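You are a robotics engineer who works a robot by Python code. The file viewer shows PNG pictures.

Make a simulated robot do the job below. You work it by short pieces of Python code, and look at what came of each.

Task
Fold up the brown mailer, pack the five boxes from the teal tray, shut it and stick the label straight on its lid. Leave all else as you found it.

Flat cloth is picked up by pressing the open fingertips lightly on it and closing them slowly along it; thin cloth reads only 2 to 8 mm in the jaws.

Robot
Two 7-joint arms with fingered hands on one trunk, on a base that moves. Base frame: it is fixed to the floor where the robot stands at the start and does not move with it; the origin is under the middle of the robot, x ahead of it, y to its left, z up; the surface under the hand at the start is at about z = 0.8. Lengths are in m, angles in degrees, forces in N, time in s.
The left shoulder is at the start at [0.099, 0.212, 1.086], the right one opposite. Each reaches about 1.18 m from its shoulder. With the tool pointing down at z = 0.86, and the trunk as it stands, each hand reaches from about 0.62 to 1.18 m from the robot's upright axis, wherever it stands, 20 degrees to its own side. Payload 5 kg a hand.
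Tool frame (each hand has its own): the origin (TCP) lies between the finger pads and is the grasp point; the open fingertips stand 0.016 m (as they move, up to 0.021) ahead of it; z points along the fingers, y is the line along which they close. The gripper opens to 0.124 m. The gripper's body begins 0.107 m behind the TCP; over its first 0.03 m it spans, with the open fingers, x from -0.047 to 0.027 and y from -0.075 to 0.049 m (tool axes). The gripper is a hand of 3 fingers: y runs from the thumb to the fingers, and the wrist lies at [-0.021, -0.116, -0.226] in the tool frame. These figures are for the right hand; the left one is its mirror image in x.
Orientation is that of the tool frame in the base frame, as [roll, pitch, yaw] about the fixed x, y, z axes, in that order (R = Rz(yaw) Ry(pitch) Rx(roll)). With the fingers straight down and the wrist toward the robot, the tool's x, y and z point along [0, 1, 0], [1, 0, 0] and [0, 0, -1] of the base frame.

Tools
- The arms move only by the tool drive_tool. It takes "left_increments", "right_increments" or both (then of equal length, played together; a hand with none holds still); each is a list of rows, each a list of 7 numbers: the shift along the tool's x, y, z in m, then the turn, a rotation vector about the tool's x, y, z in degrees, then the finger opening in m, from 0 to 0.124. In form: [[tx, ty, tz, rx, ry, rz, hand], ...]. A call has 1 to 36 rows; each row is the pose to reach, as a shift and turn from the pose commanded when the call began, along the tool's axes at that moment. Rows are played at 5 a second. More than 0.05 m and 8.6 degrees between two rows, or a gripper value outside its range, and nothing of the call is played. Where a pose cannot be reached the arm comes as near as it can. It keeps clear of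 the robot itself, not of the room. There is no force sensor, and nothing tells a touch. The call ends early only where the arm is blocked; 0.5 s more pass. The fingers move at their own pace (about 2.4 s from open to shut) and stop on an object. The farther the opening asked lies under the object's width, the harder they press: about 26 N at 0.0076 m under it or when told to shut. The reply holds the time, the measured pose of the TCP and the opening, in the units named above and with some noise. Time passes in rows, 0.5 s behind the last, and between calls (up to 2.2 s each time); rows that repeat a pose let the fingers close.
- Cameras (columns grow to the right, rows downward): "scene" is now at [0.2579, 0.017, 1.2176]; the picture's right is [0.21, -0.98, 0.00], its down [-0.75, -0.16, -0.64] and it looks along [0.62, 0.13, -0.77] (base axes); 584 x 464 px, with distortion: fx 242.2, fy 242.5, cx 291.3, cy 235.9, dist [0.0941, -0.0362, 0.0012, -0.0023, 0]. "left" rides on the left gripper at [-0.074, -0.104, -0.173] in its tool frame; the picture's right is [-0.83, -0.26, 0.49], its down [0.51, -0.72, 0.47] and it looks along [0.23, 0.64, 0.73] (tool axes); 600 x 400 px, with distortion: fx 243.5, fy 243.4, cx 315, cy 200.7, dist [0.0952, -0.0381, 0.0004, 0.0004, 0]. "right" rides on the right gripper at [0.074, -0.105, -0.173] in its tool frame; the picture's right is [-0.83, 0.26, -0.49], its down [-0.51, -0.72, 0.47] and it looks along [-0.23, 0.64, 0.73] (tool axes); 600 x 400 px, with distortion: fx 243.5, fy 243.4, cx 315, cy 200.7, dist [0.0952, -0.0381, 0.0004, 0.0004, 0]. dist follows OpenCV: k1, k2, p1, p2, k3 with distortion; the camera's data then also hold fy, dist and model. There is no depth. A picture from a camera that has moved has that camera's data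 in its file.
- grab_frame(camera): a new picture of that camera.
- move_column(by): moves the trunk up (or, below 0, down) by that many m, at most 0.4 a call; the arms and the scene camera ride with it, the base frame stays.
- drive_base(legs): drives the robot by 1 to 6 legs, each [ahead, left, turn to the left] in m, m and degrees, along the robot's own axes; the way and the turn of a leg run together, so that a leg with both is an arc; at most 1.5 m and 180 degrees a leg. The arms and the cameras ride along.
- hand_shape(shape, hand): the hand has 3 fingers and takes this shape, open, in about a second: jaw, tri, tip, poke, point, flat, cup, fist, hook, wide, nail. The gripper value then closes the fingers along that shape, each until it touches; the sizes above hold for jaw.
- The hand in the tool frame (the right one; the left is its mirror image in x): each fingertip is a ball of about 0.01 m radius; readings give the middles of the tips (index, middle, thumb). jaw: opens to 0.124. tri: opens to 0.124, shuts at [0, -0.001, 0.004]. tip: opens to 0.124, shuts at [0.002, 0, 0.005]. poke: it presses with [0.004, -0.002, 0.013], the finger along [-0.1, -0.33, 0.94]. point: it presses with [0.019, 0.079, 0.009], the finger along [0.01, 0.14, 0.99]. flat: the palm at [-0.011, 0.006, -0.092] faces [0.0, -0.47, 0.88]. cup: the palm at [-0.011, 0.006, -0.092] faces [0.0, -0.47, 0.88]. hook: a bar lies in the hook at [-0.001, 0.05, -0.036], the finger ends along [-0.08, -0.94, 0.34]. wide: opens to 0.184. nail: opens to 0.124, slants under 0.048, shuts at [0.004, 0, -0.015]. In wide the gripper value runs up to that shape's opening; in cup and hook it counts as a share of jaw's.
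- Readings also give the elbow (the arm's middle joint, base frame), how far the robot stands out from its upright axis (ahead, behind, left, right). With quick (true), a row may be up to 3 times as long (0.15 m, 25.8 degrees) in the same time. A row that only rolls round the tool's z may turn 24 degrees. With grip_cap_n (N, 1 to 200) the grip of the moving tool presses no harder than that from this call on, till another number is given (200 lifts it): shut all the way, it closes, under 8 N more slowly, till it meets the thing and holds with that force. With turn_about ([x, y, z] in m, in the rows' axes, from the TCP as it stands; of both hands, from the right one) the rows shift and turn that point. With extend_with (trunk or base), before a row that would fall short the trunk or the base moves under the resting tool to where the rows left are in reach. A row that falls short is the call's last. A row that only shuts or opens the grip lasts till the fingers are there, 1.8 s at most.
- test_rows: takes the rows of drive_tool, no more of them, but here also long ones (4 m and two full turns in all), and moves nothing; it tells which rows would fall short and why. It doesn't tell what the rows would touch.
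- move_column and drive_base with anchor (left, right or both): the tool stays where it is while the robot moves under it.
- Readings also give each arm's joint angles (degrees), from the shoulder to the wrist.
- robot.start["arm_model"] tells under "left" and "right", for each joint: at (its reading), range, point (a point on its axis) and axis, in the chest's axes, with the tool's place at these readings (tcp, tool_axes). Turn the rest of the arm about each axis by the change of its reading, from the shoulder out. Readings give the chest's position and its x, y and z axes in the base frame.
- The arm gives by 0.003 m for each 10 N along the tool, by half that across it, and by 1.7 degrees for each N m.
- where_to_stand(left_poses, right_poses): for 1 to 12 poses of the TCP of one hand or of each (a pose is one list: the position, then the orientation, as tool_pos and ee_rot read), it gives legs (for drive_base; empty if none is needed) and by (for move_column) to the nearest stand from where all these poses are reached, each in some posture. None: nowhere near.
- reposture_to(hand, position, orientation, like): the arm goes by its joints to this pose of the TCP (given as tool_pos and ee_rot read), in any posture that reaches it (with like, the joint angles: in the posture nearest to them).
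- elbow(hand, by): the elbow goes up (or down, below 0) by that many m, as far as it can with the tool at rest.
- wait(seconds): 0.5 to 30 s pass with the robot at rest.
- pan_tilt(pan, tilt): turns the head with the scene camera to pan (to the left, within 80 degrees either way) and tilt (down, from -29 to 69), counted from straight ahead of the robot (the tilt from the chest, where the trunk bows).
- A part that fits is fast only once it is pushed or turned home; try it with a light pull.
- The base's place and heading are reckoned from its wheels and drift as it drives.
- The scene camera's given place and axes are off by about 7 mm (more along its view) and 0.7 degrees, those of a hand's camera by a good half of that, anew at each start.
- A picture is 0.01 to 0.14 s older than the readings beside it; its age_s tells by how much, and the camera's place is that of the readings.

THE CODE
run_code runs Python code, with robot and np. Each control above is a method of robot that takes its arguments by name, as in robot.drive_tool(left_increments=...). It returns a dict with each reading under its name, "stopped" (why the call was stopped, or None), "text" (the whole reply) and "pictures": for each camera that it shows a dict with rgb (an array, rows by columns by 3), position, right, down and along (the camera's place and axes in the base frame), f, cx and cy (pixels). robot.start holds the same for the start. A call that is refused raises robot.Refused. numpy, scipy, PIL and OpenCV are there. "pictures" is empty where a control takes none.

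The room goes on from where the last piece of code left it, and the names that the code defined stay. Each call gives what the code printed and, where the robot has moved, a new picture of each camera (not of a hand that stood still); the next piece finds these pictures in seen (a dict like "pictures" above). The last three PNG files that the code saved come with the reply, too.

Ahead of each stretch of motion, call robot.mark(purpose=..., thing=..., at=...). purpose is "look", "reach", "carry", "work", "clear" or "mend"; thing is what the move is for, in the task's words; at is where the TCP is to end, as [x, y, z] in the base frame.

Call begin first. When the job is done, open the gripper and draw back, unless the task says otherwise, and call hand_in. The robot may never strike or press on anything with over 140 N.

Request:
begin()

```text
The code runs in /workdir/runs/start0.
time_s: 0.0
left_tool_pos: [0.5981, 0.4065, 0.9643]
left_ee_rot: [179.9, -0.1, 90.0]
left_width: 0.1236
left_shape: jaw
left_fingertips: [[-0.0098, 0.0715, 0.0044], [0.0163, 0.0714, 0.0054], [0.0007, -0.0721, 0.0027]]
left_joint angles: [62.2, 53.9, 9.7, 130.3, 59.7, -109.5, 28.3]
left_elbow: [0.2515, 0.6005, 0.8533]
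right_tool_pos: [0.684, -0.0745, 0.9511]
right_ee_rot: [179.9, 0.0, 90.0]
right_width: 0.1234
right_shape: jaw
right_fingertips: [[0.0086, 0.0713, 0.0035], [-0.0151, 0.0719, 0.0057], [-0.0003, -0.0726, 0.0019]]
right_joint angles: [97.6, 31.0, -43.4, 124.6, 43.6, -115.2, 59.2]
right_elbow: [0.4843, -0.437, 0.906]
trunk travel left (down, up): [-0.275, 0.288]
robot x, y, heading: [0.0016, 0.001, -0.1]
stands out: [0.78, 0.297, 0.698, 0.529]
chest position: [0.0829, -0.0007, 1.0976]
chest axes: [[0.8074, 0.0, -0.59], [0.0, 1.0, 0.0], [0.59, 0.0, 0.8074]]
head pan, tilt: [11.9, 50.4]
at 0 s; pictures: scene, right, left
```

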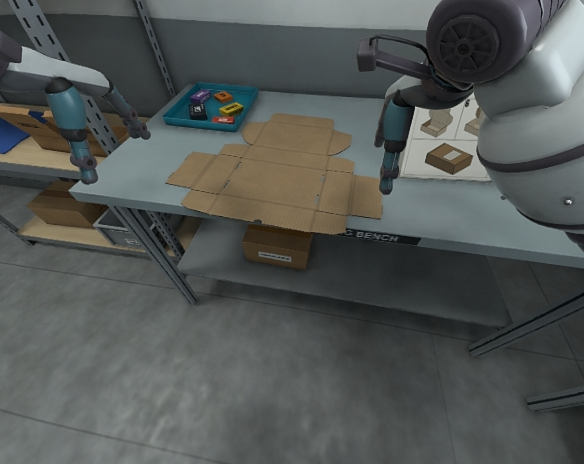

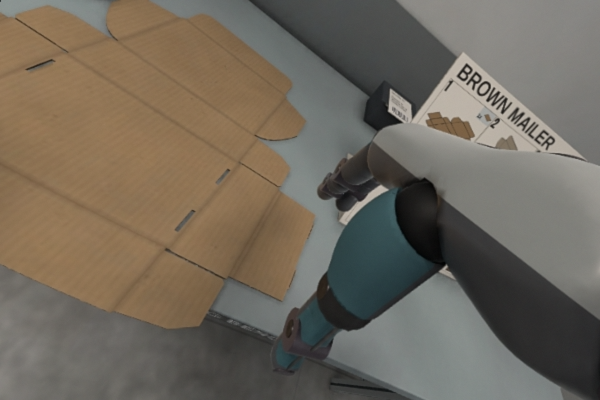

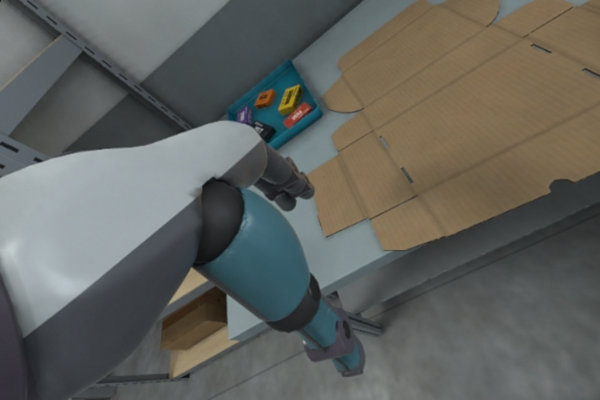

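```python
import cv2, json
from PIL import Image
S=robot.start
print(S.keys())
for k,p in S['pictures'].items():
    print(k,{a:b for a,b in p.items() if a!='rgb'})
print(S['arm_model'])
def save(rgb,name,box=None,s=3):
    im=Image.fromarray(rgb)
    if box: im=im.crop(box)
    im=im.resize((im.width*s,im.height*s),Image.LANCZOS); im.save(name)
save(S['pictures']['scene']['rgb'],'a.png',(130,60,520,280),4)
save(S['pictures']['right']['rgb'],'b.png',None,3)
save(S['pictures']['left']['rgb'],'c.png',None,3)
```

```text
dict_keys(['stopped', 'text', 'time_s', 'left_tool_pos', 'left_ee_rot', 'left_width', 'left_shape', 'left_fingertips', 'left_joint angles', 'left_elbow', 'right_tool_pos', 'right_ee_rot', 'right_width', 'right_shape', 'right_fingertips', 'right_joint angles', 'right_elbow', 'trunk travel left (down, up)', 'robot x, y, heading', 'stands out', 'chest position', 'chest axes', 'head pan, tilt', 'pictures', 'arm_model'])
scene {'position': array([0.2579, 0.017 , 1.2176]), 'right': array([ 0.2067, -0.9784,  0.    ]), 'down': array([-0.754 , -0.1593, -0.6373]), 'along': array([ 0.6235,  0.1317, -0.7707]), 'f': 242.2, 'cx': 291.3, 'cy': 235.9, 'fy': 242.5, 'dist': array([ 0.0941, -0.0362,  0.0012, -0.0023,  0.    ]), 'model': 'radial', 'age_s': 0.036}
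right {'position': array([ 0.5809, -0.0023,  1.1254]), 'right': array([ 0.2638, -0.8298,  0.4918]), 'down': array([-0.7211, -0.5082, -0.4708]), 'along': array([ 0.6406, -0.2304, -0.7325]), 'f': 243.5, 'cx': 315.0, 'cy': 200.7, 'fy': 243.4, 'dist': array([ 0.0952, -0.0381,  0.0004,  0.0004,  0.    ]), 'model': 'radial', 'age_s': 0.034}
left {'position': array([0.4919, 0.3328, 1.1369]), 'right': array([-0.261 , -0.8313, -0.4907]), 'down': array([-0.7221,  0.5055, -0.4723]), 'along': array([ 0.6408,  0.2311, -0.7321]), 'f': 243.5, 'cx': 315.0, 'cy': 200.7, 'fy': 243.4, 'dist': array([ 0.0952, -0.0381,  0.0004,  0.0004,  0.    ]), 'model': 'radial', 'age_s': 0.034}
{'left': {'at': [62.15, 53.88, 9.72, 130.31, 59.69, -109.48, 28.31], 'range': [[-66.0, 170.0], [-23.0, 147.0], [-147.0, 147.0], [2.0, 144.0], [-164.0, 164.0], [-115.0, 115.0], [-172.0, 172.0]], 'point': [[0.02, 0.1279, 0.0], [0.02, 0.2117, 0.0], [0.0948, 0.3277, -0.0395], [0.2815, 0.6018, -0.0981], [0.2927, 0.5631, 0.042], [0.2692, 0.4289, 0.3096], [0.3219, 0.4289, 0.2937]], 'axis': [[0.0, -1.0, 0.0], [0.4671, 0.0, 0.8842], [-0.5212, -0.8078, 0.2753], [0.7829, -0.581, -0.2227], [0.078, 0.4467, -0.8913], [-0.1379, -0.8806, -0.4534], [-0.9569, 0.0002, 0.2905]], 'slides': [False, False, False, False, False, False, False], 'tcp': [0.4957, 0.4075, 0.1957], 'tool_axes': [[0.0002, 1.0, -0.0003], [0.8078, 0.0001, 0.5894], [0.5894, -0.0004, -0.8078]]}, 'right': {'at': [97.58, 30.97, -43.44, 124.58, 43.63, -115.17, 59.21], 'range': [[-66.0, 170.0], [-23.0, 147.0], [-147.0, 147.0], [2.0, 144.0], [-164.0, 164.0], [-115.0, 115.0], [-172.0, 172.0]], 'point': [[0.02, -0.128, 0.0], [0.02, -0.2117, 0.0], [0.142, -0.2856, 0.0162], [0.4358, -0.4367, 0.0816], [0.4276, -0.3301, 0.1807], [0.3458, -0.0966, 0.3509], [0.3984, -0.0966, 0.335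]], 'axis': [[0.0, -1.0, 0.0], [0.1319, 0.0, -0.9913], [0.85, -0.5145, 0.1131], [-0.461, -0.6226, 0.6323], [-0.2724, 0.7775, 0.5669], [0.249, -0.5121, 0.822], [0.957, -0.0002, -0.2899]], 'slides': [False, False, False, False, False, False, False], 'tcp': [0.5723, -0.0753, 0.2371], 'tool_axes': [[0.0002, 1.0, 0.0001], [0.8075, -0.0003, 0.5898], [0.5898, 0.0, -0.8075]]}}
at 0 s; pictures: a.png, b.png, c.png
```

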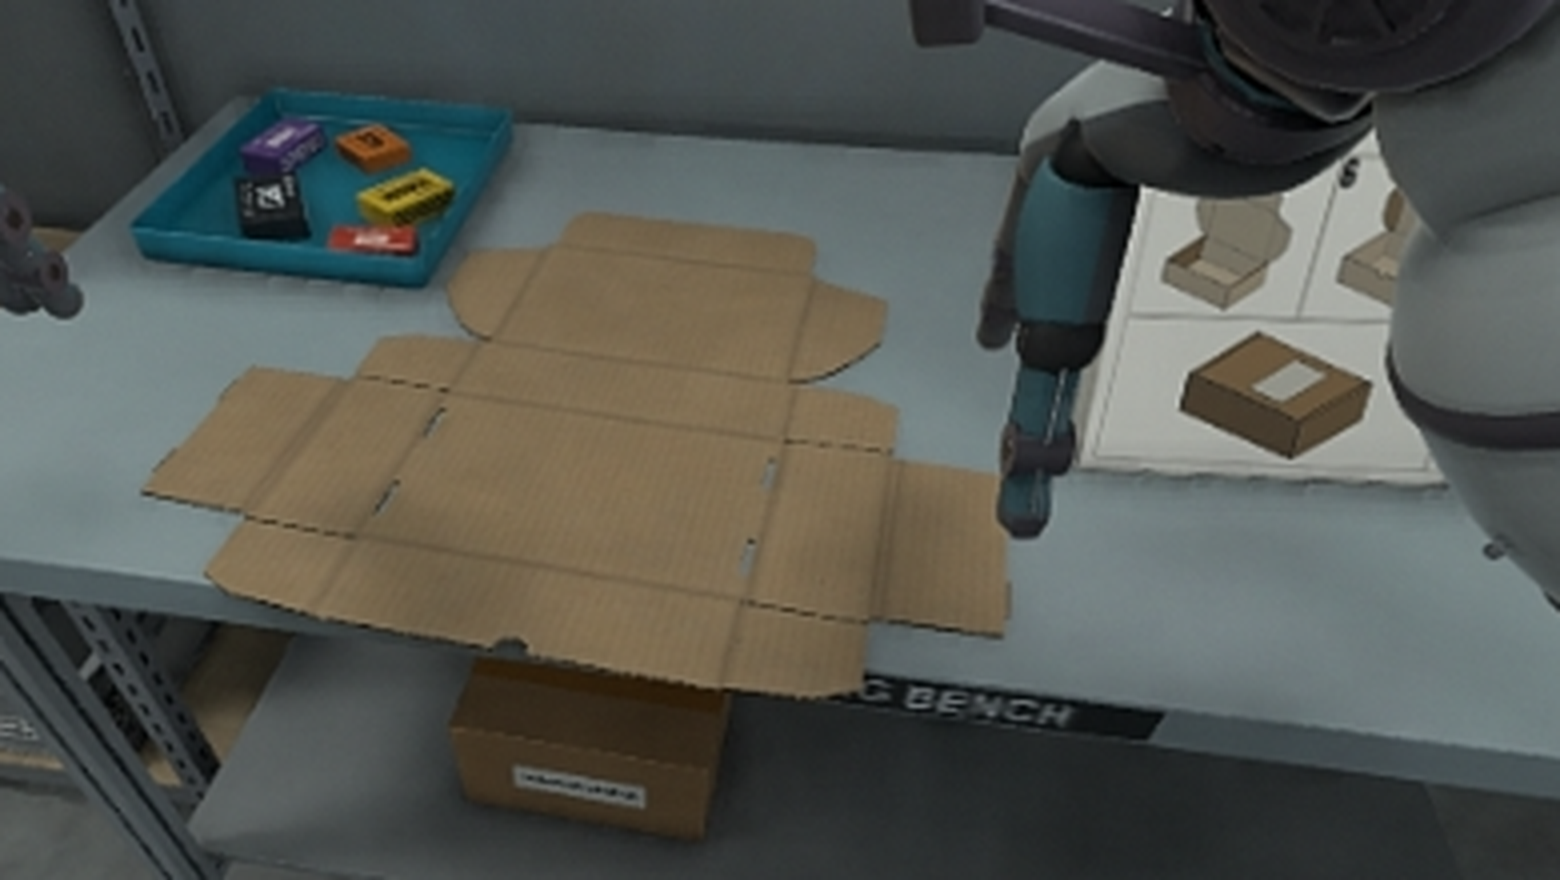

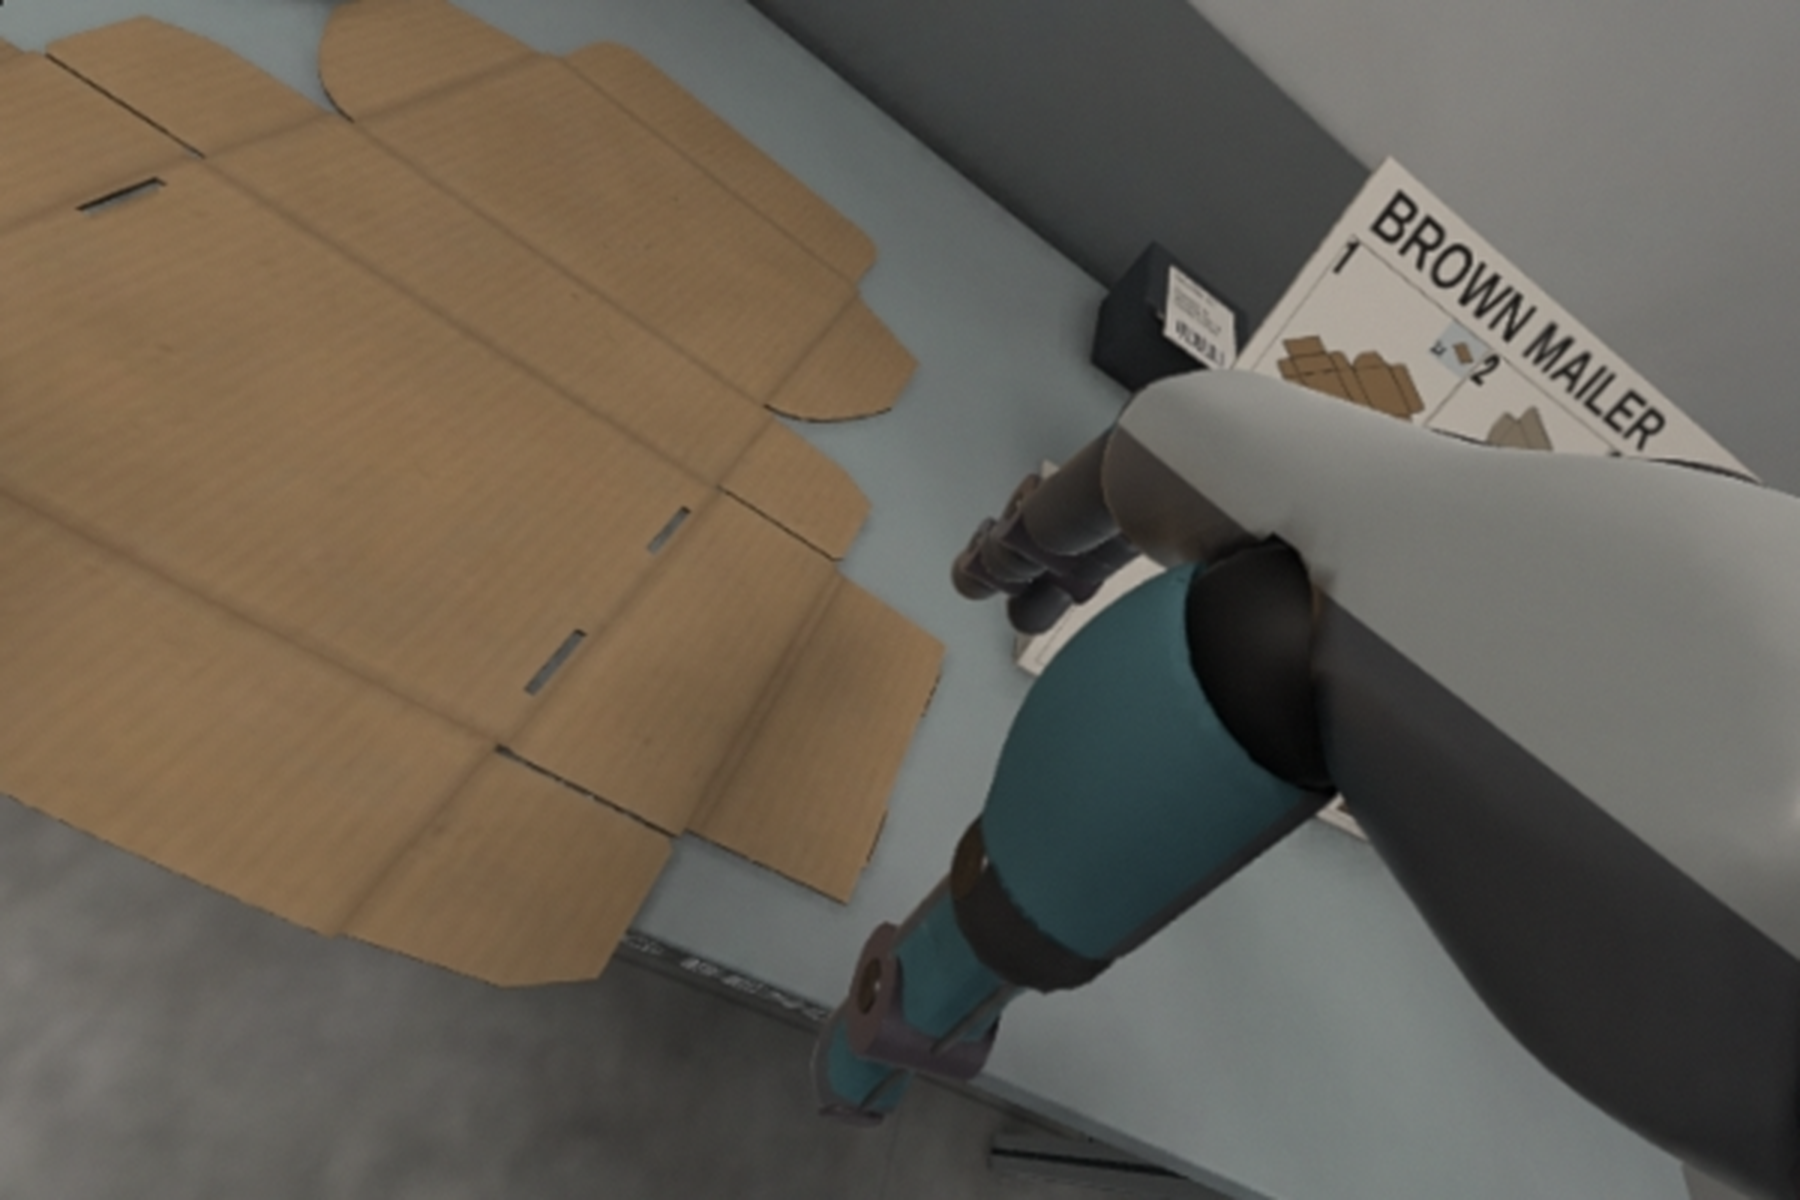

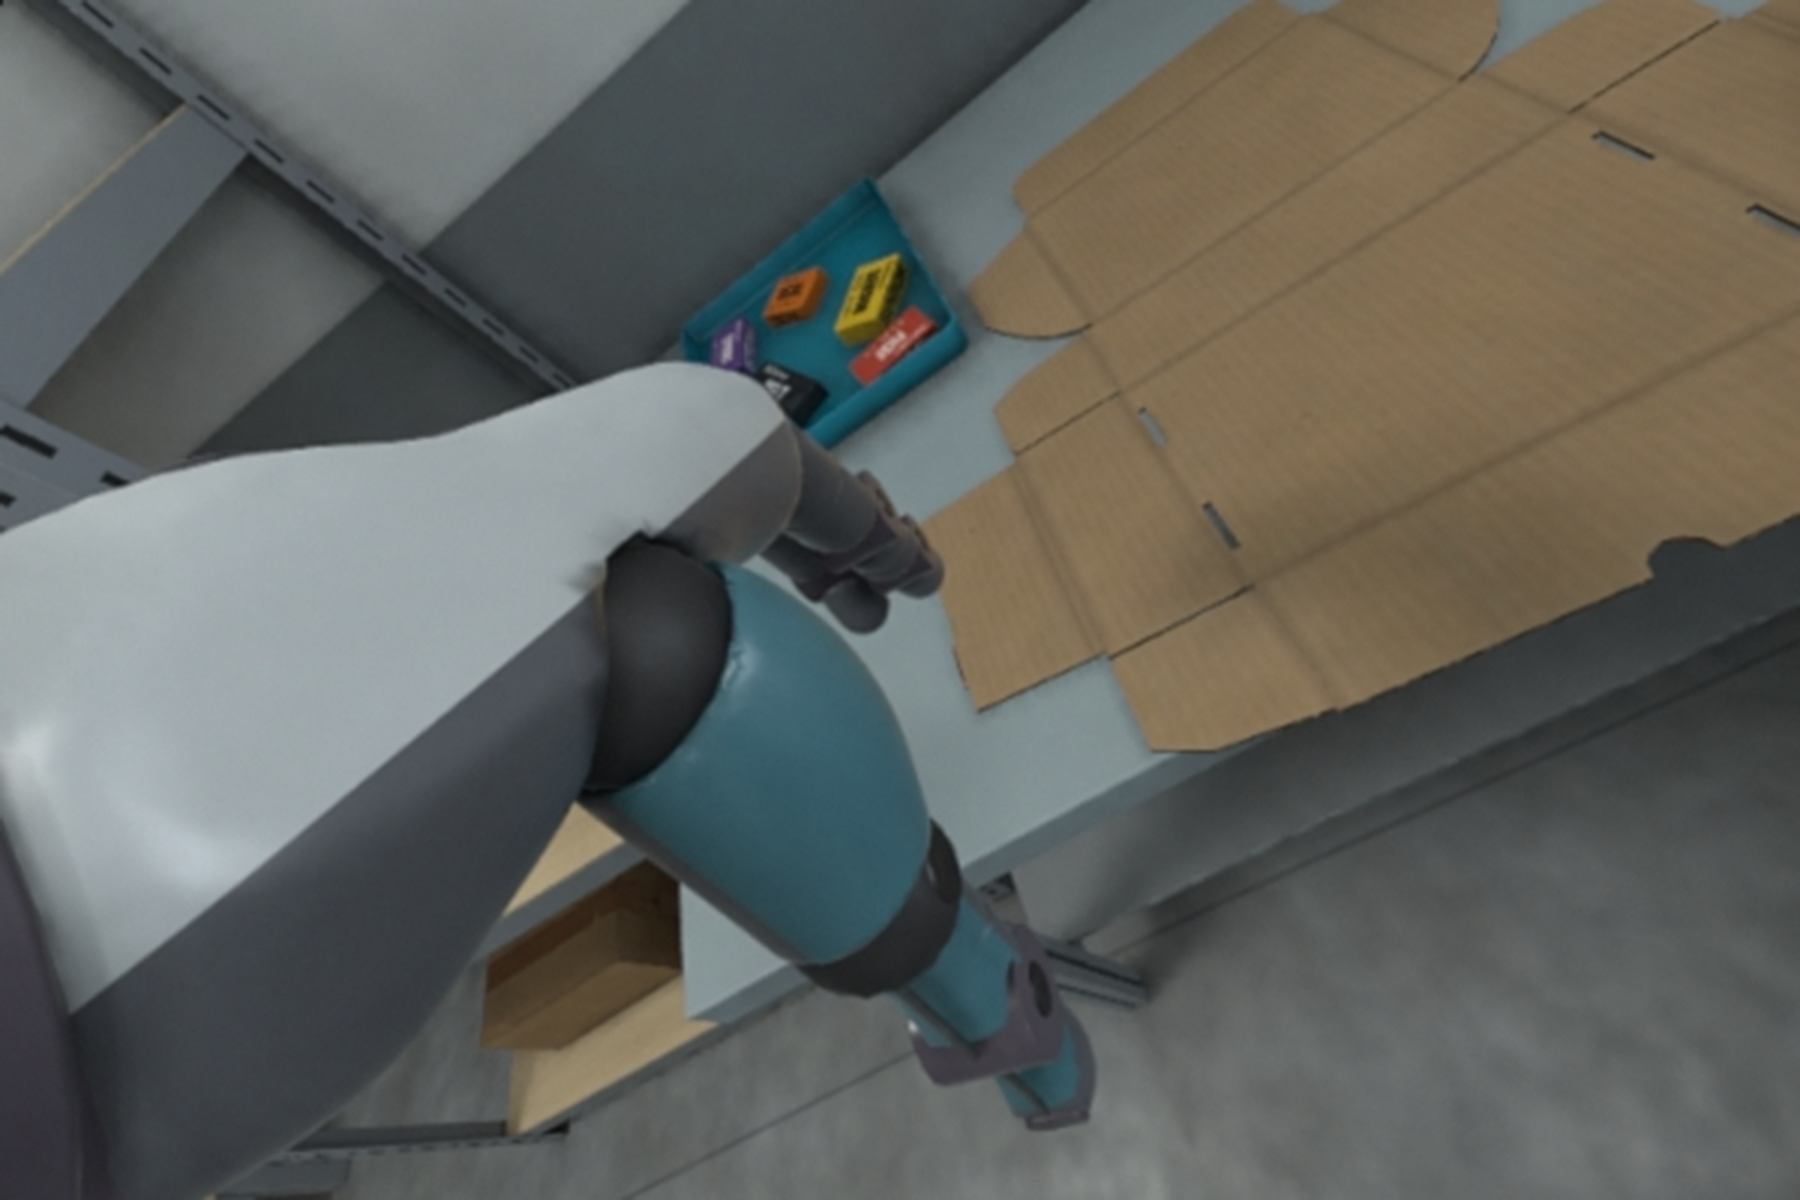

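```python
from scipy.spatial.transform import Rotation as Rot
np.set_printoptions(precision=4,suppress=True,linewidth=160)
def Kd(p):
    return np.array([[p['f'],0,p['cx']],[0,p.get('fy',p['f']),p['cy']],[0,0,1.]]),np.array(p['dist'],float)
def Rc(p):
    R=np.array([p['right'],p['down'],p['along']],float)
    u,_,v=np.linalg.svd(R); return u@v
def ray(p,uv):
    K,d=Kd(p)
    n=cv2.undistortPointsIter(np.array([[uv]],float),K,d,None,None,(3,100,1e-10))[0,0]
    v=Rc(p).T@np.array([n[0],n[1],1.]); return np.array(p['position'],float),v/np.linalg.norm(v)
def onz(p,uv,z):
    o,v=ray(p,uv); return o+v*(z-o[2])/v[2]
def proj(p,P):
    K,d=Kd(p); P=np.asarray(P,float).reshape(-1,3)
    c=(P-np.array(p['position']))@Rc(p).T
    x=c[:,0]/c[:,2]; y=c[:,1]/c[:,2]; r2=x*x+y*y
    k=1+d[0]*r2+d[1]*r2*r2
    xd=x*k+2*d[2]*x*y+d[3]*(r2+2*x*x); yd=y*k+d[2]*(r2+2*y*y)+2*d[3]*x*y
    out=np.stack([K[0,0]*xd+K[0,2],K[1,1]*yd+K[1,2]],1)
    out[(c[:,2]<=0.005)|(r2>3.3)]=-1e4
    return out
def tri(obs):
    A=np.zeros((3,3));b=np.zeros(3);rs=[]
    for p,uv in obs:
        o,v=ray(p,uv);M=np.eye(3)-np.outer(v,v);A+=M;b+=M@o;rs.append((o,M))
    X=np.linalg.solve(A,b)
    return X,np.array([np.linalg.norm(M@(X-o)) for o,M in rs])
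P0=S['pictures']
sc=lambda x,y:(130+(x+.5)/4-.5,60+(y+.5)/4-.5)
h3=lambda x,y:((x+.5)/3-.5,(y+.5)/3-.5)
pts={'floor FR':[(sc(745,602)),h3(497,747),None],
'floor BR':[sc(784,441),h3(720,487),h3(1570,111)],
'floor BL':[sc(449,391),h3(205,157),h3(1120,393)],
'floor FL':[sc(358,537),None,h3(1250,589)],
'lid R':[sc(790,382),h3(766,405),h3(1460,80)],
'lid L':[sc(492,341),h3(353,121),h3(1090,326)],
'innerR F':[sc(1003,636),h3(848,903),None],
'innerL F':[sc(142,492),None,h3(979,711)],
}
for k,v in pts.items():
    obs=[(P0[c],uv) for c,uv in zip(['scene','right','left'],v) if uv is not None]
    print(k,*tri(obs))
```

```text
floor FR [0.679  0.0454 0.8089] [0.0003 0.0003]
floor BR [0.8363 0.0391 0.8162] [0.0035 0.0024 0.0012]
floor BL [0.8474 0.2854 0.8137] [0.0032 0.0022 0.0016]
floor FL [0.6836 0.2913 0.8117] [0.0009 0.0009]
lid R [0.9067 0.0446 0.8165] [0.0022 0.0016 0.0007]
lid L [0.9177 0.2751 0.8142] [0.003  0.0019 0.0014]
innerR F [ 0.681  -0.1047  0.81  ] [0.0017 0.0017]
innerL F [0.6952 0.4392 0.8126] [0.0023 0.0023]
at 0 s; pictures: none, as the robot has not moved
```

```python
def rect(p,z,x0=0.55,x1=1.2,y0=-0.2,y1=0.6,res=0.0005,grid=0.05,name=None):
    xs=np.arange(x1,x0,-res); ys=np.arange(y1,y0,-res)
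    X,Y=np.meshgrid(xs,ys,indexing='ij')
    uv=proj(p,np.stack([X.ravel(),Y.ravel(),np.full(X.size,z)],1)).astype(np.float32)
    im=cv2.remap(p['rgb'],uv[:,0].reshape(X.shape),uv[:,1].reshape(X.shape),cv2.INTER_CUBIC)
    im=im.copy()
    if grid:
        ov=im.copy()
        for x in np.arange(np.ceil(x0/grid)*grid,x1,grid):
            r=int(round((x1-x)/res)); cv2.line(ov,(0,r),(im.shape[1],r),(255,255,0),1); cv2.putText(im,'%.2f'%x,(2,r-2),0,0.45,(255,255,255),1); cv2.putText(ov,'%.2f'%x,(2,r-2),0,0.45,(255,255,255),1)
        for y in np.arange(np.ceil(y0/grid)*grid,y1,grid):
            c=int(round((y1-y)/res)); cv2.line(ov,(c,0),(c,im.shape[0]),(255,255,0),1); cv2.putText(im,'%.2f'%y,(c+2,12),0,0.45,(255,255,255),1); cv2.putText(ov,'%.2f'%y,(c+2,12),0,0.45,(255,255,255),1)
        im=cv2.addWeighted(im,0.75,ov,0.25,0)
    if name: Image.fromarray(im).save(name)
    return im
rect(P0['scene'],0.812,name='a.png');rect(P0['right'],0.812,name='b.png');rect(P0['left'],0.812,name='c.png');
```

```text
at 0 s; pictures: a.png, b.png, c.png
```

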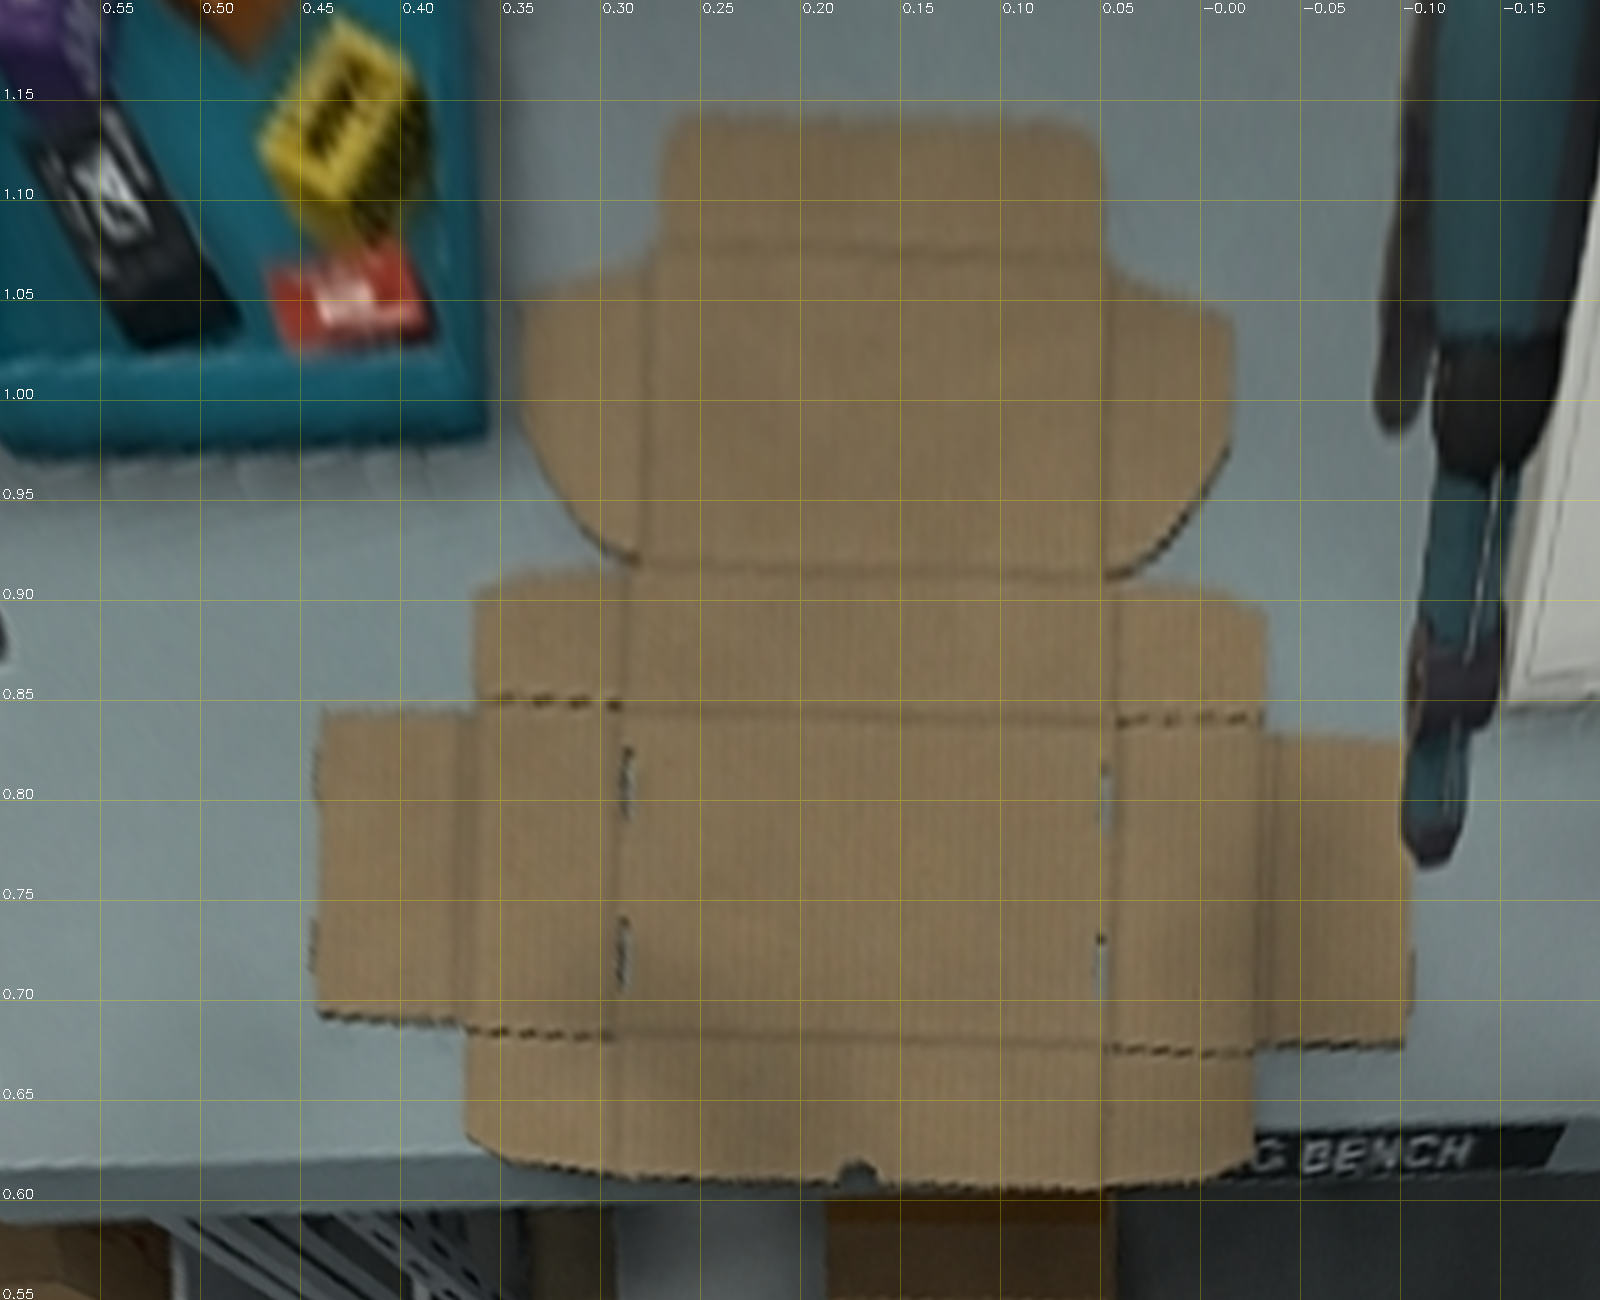

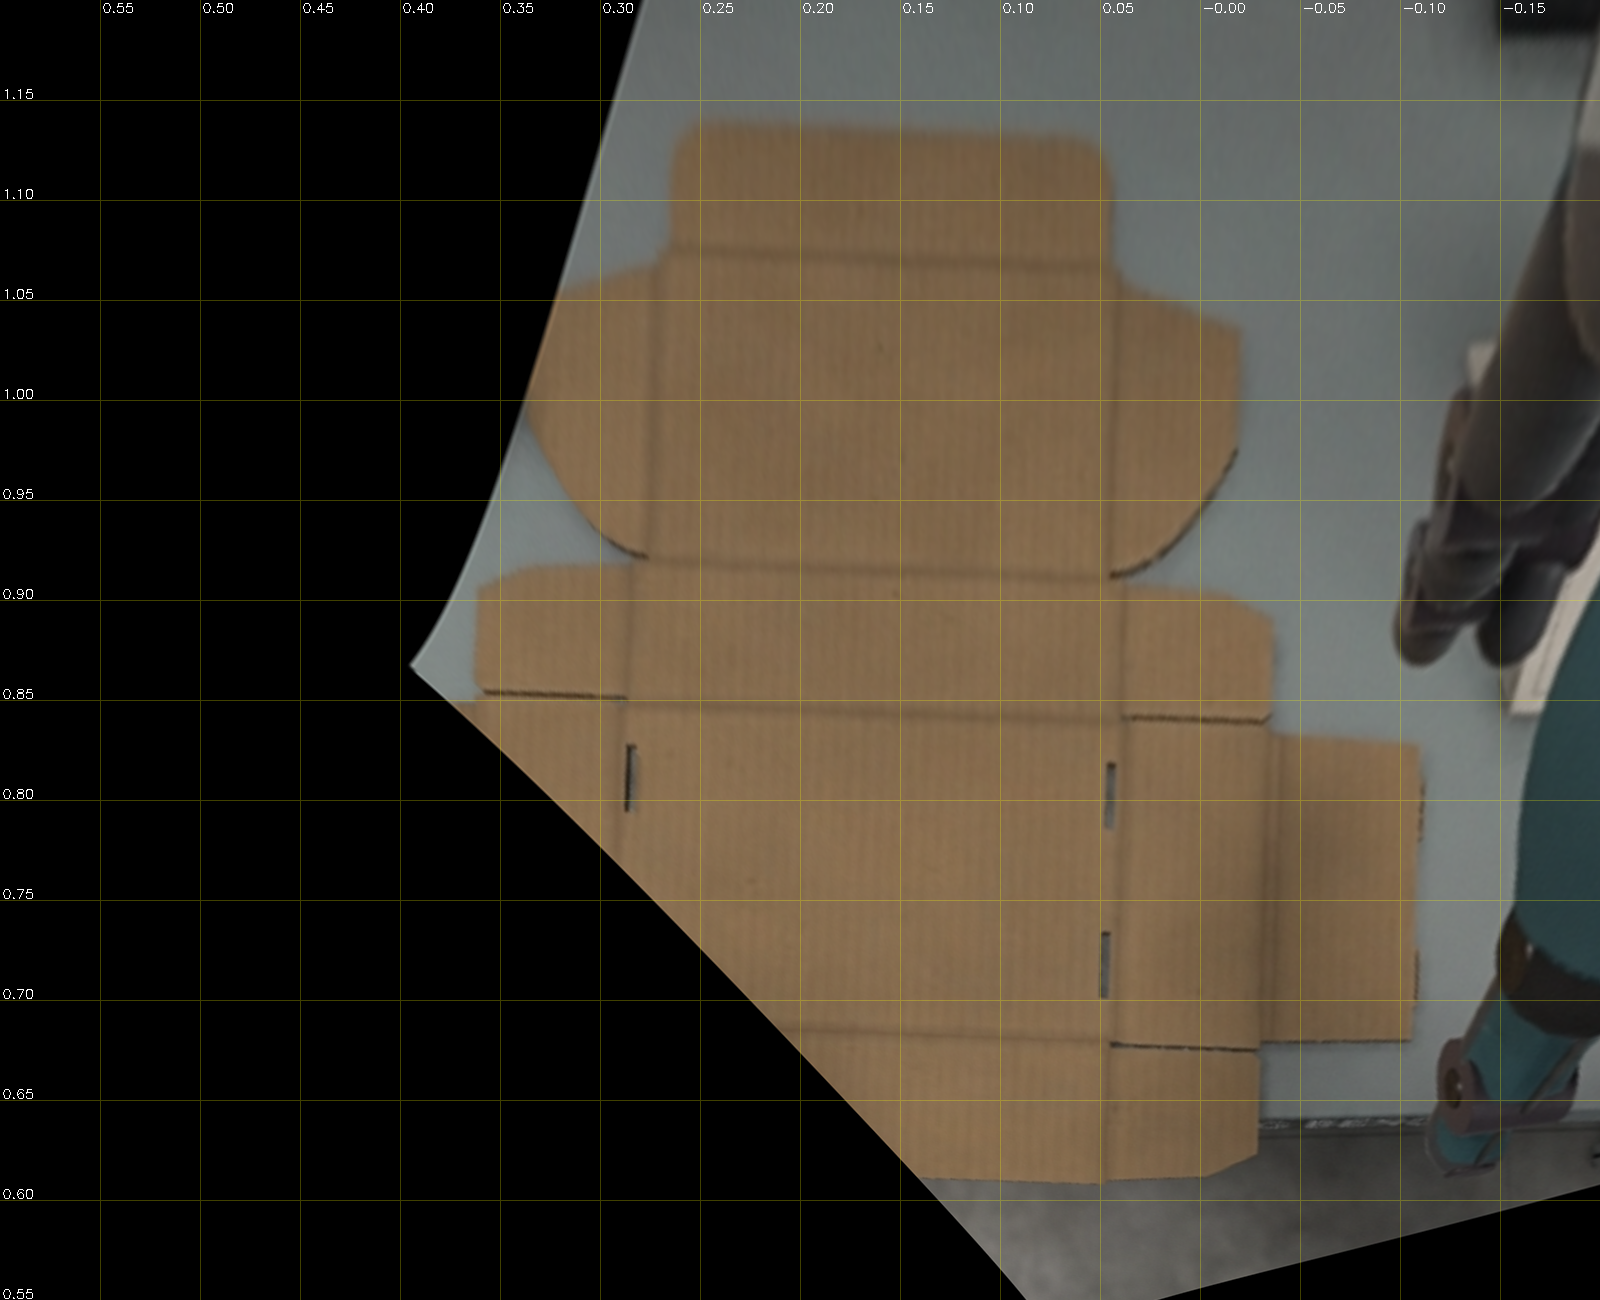

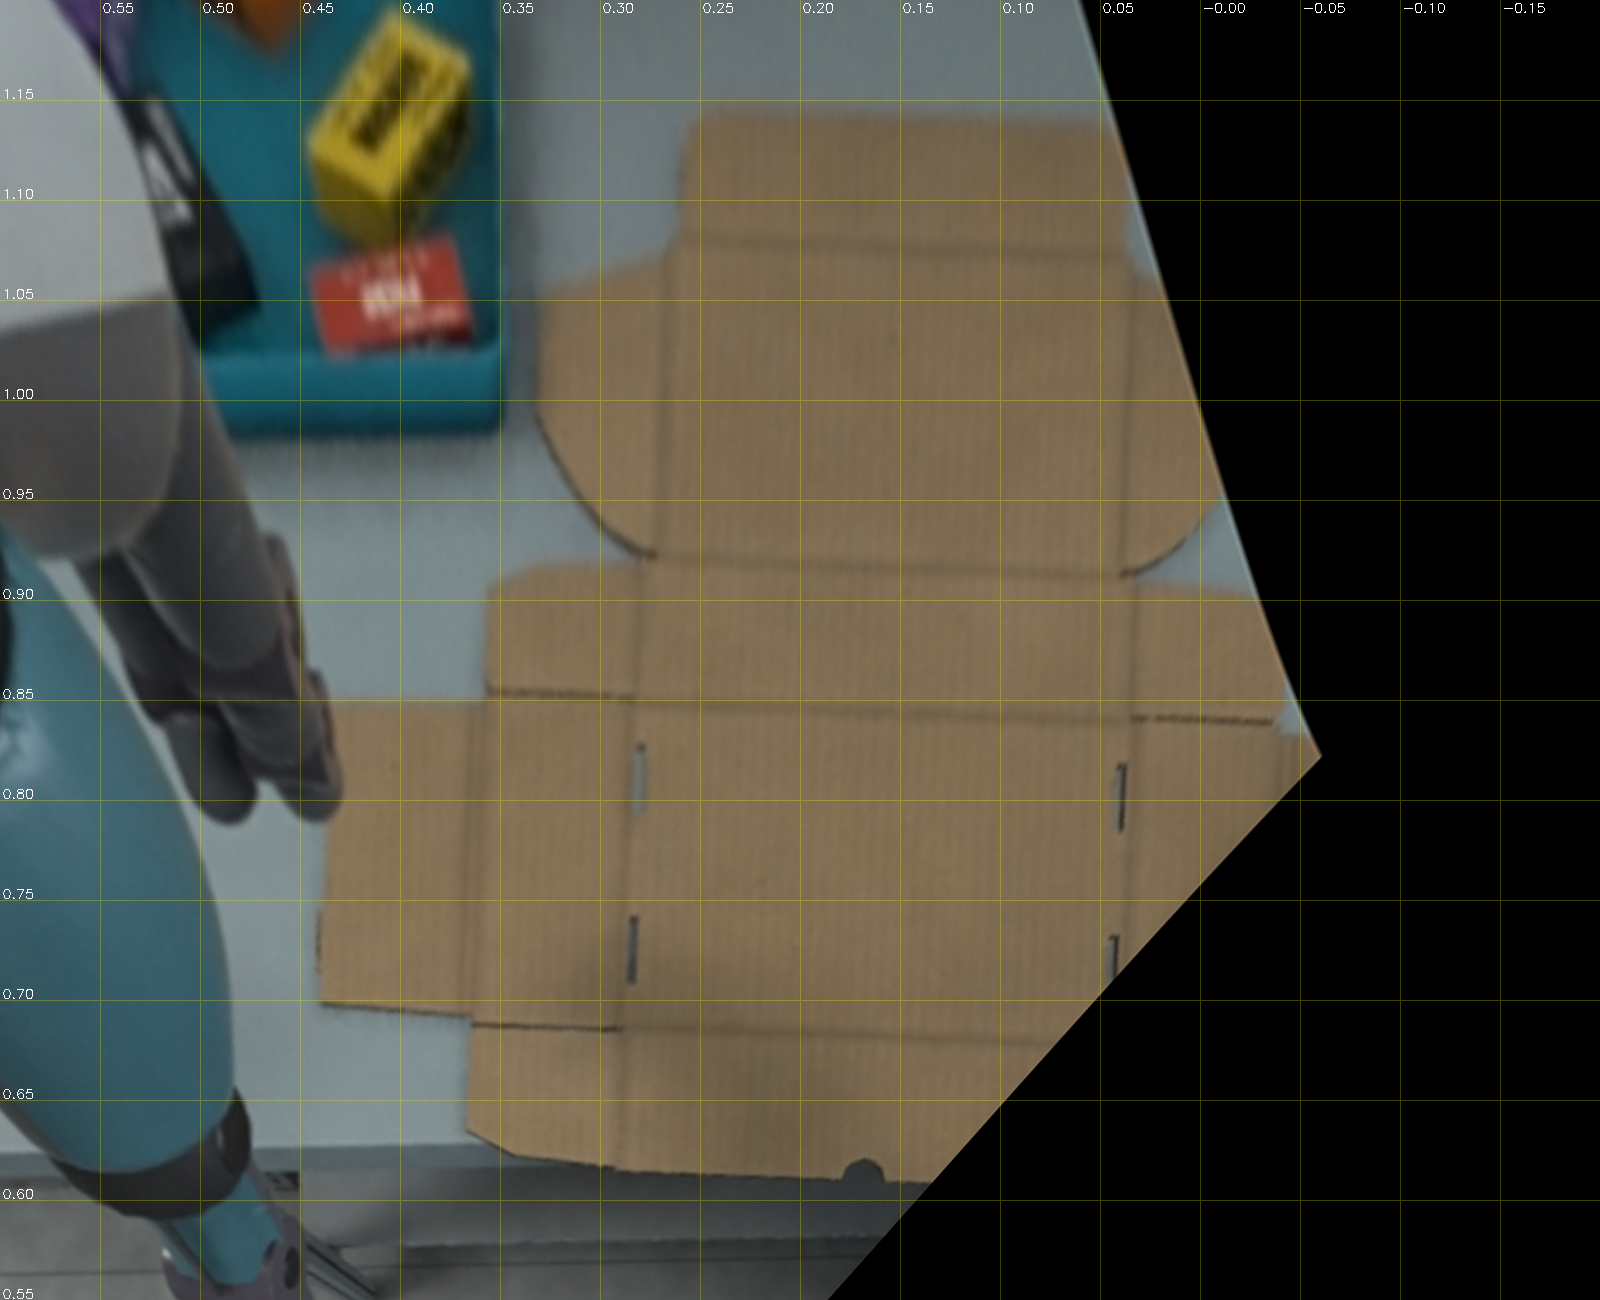

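```python
def grab(cam,n=4):
    ps=[robot.grab_frame(camera=cam)['pictures'][cam] for i in range(n)]
    p=dict(ps[-1]); p['rgb']=np.clip(np.mean([q['rgb'].astype(float) for q in ps],0)+.5,0,255).astype(np.uint8)
    for k in ['position','right','down','along']: p[k]=np.mean([q[k] for q in ps],0)
    return p
r=robot.grab_frame(camera='scene'); print(r.keys()); print(r['text'])
A0={c:grab(c,6) for c in ['scene','left','right']}
save(A0['right']['rgb'],'a.png',(150,60,330,320),6)
save(A0['left']['rgb'],'b.png',(290,40,470,260),6)
save(A0['right']['rgb'],'c.png',(350,40,600,170),6)
print([m for m in dir(robot) if not m.startswith('_')])
```

```text
dict_keys(['stopped', 'text', 'taken', 'pictures'])
taken
['Refused', 'start']
at 0 s; pictures: a.png, b.png, c.png
```

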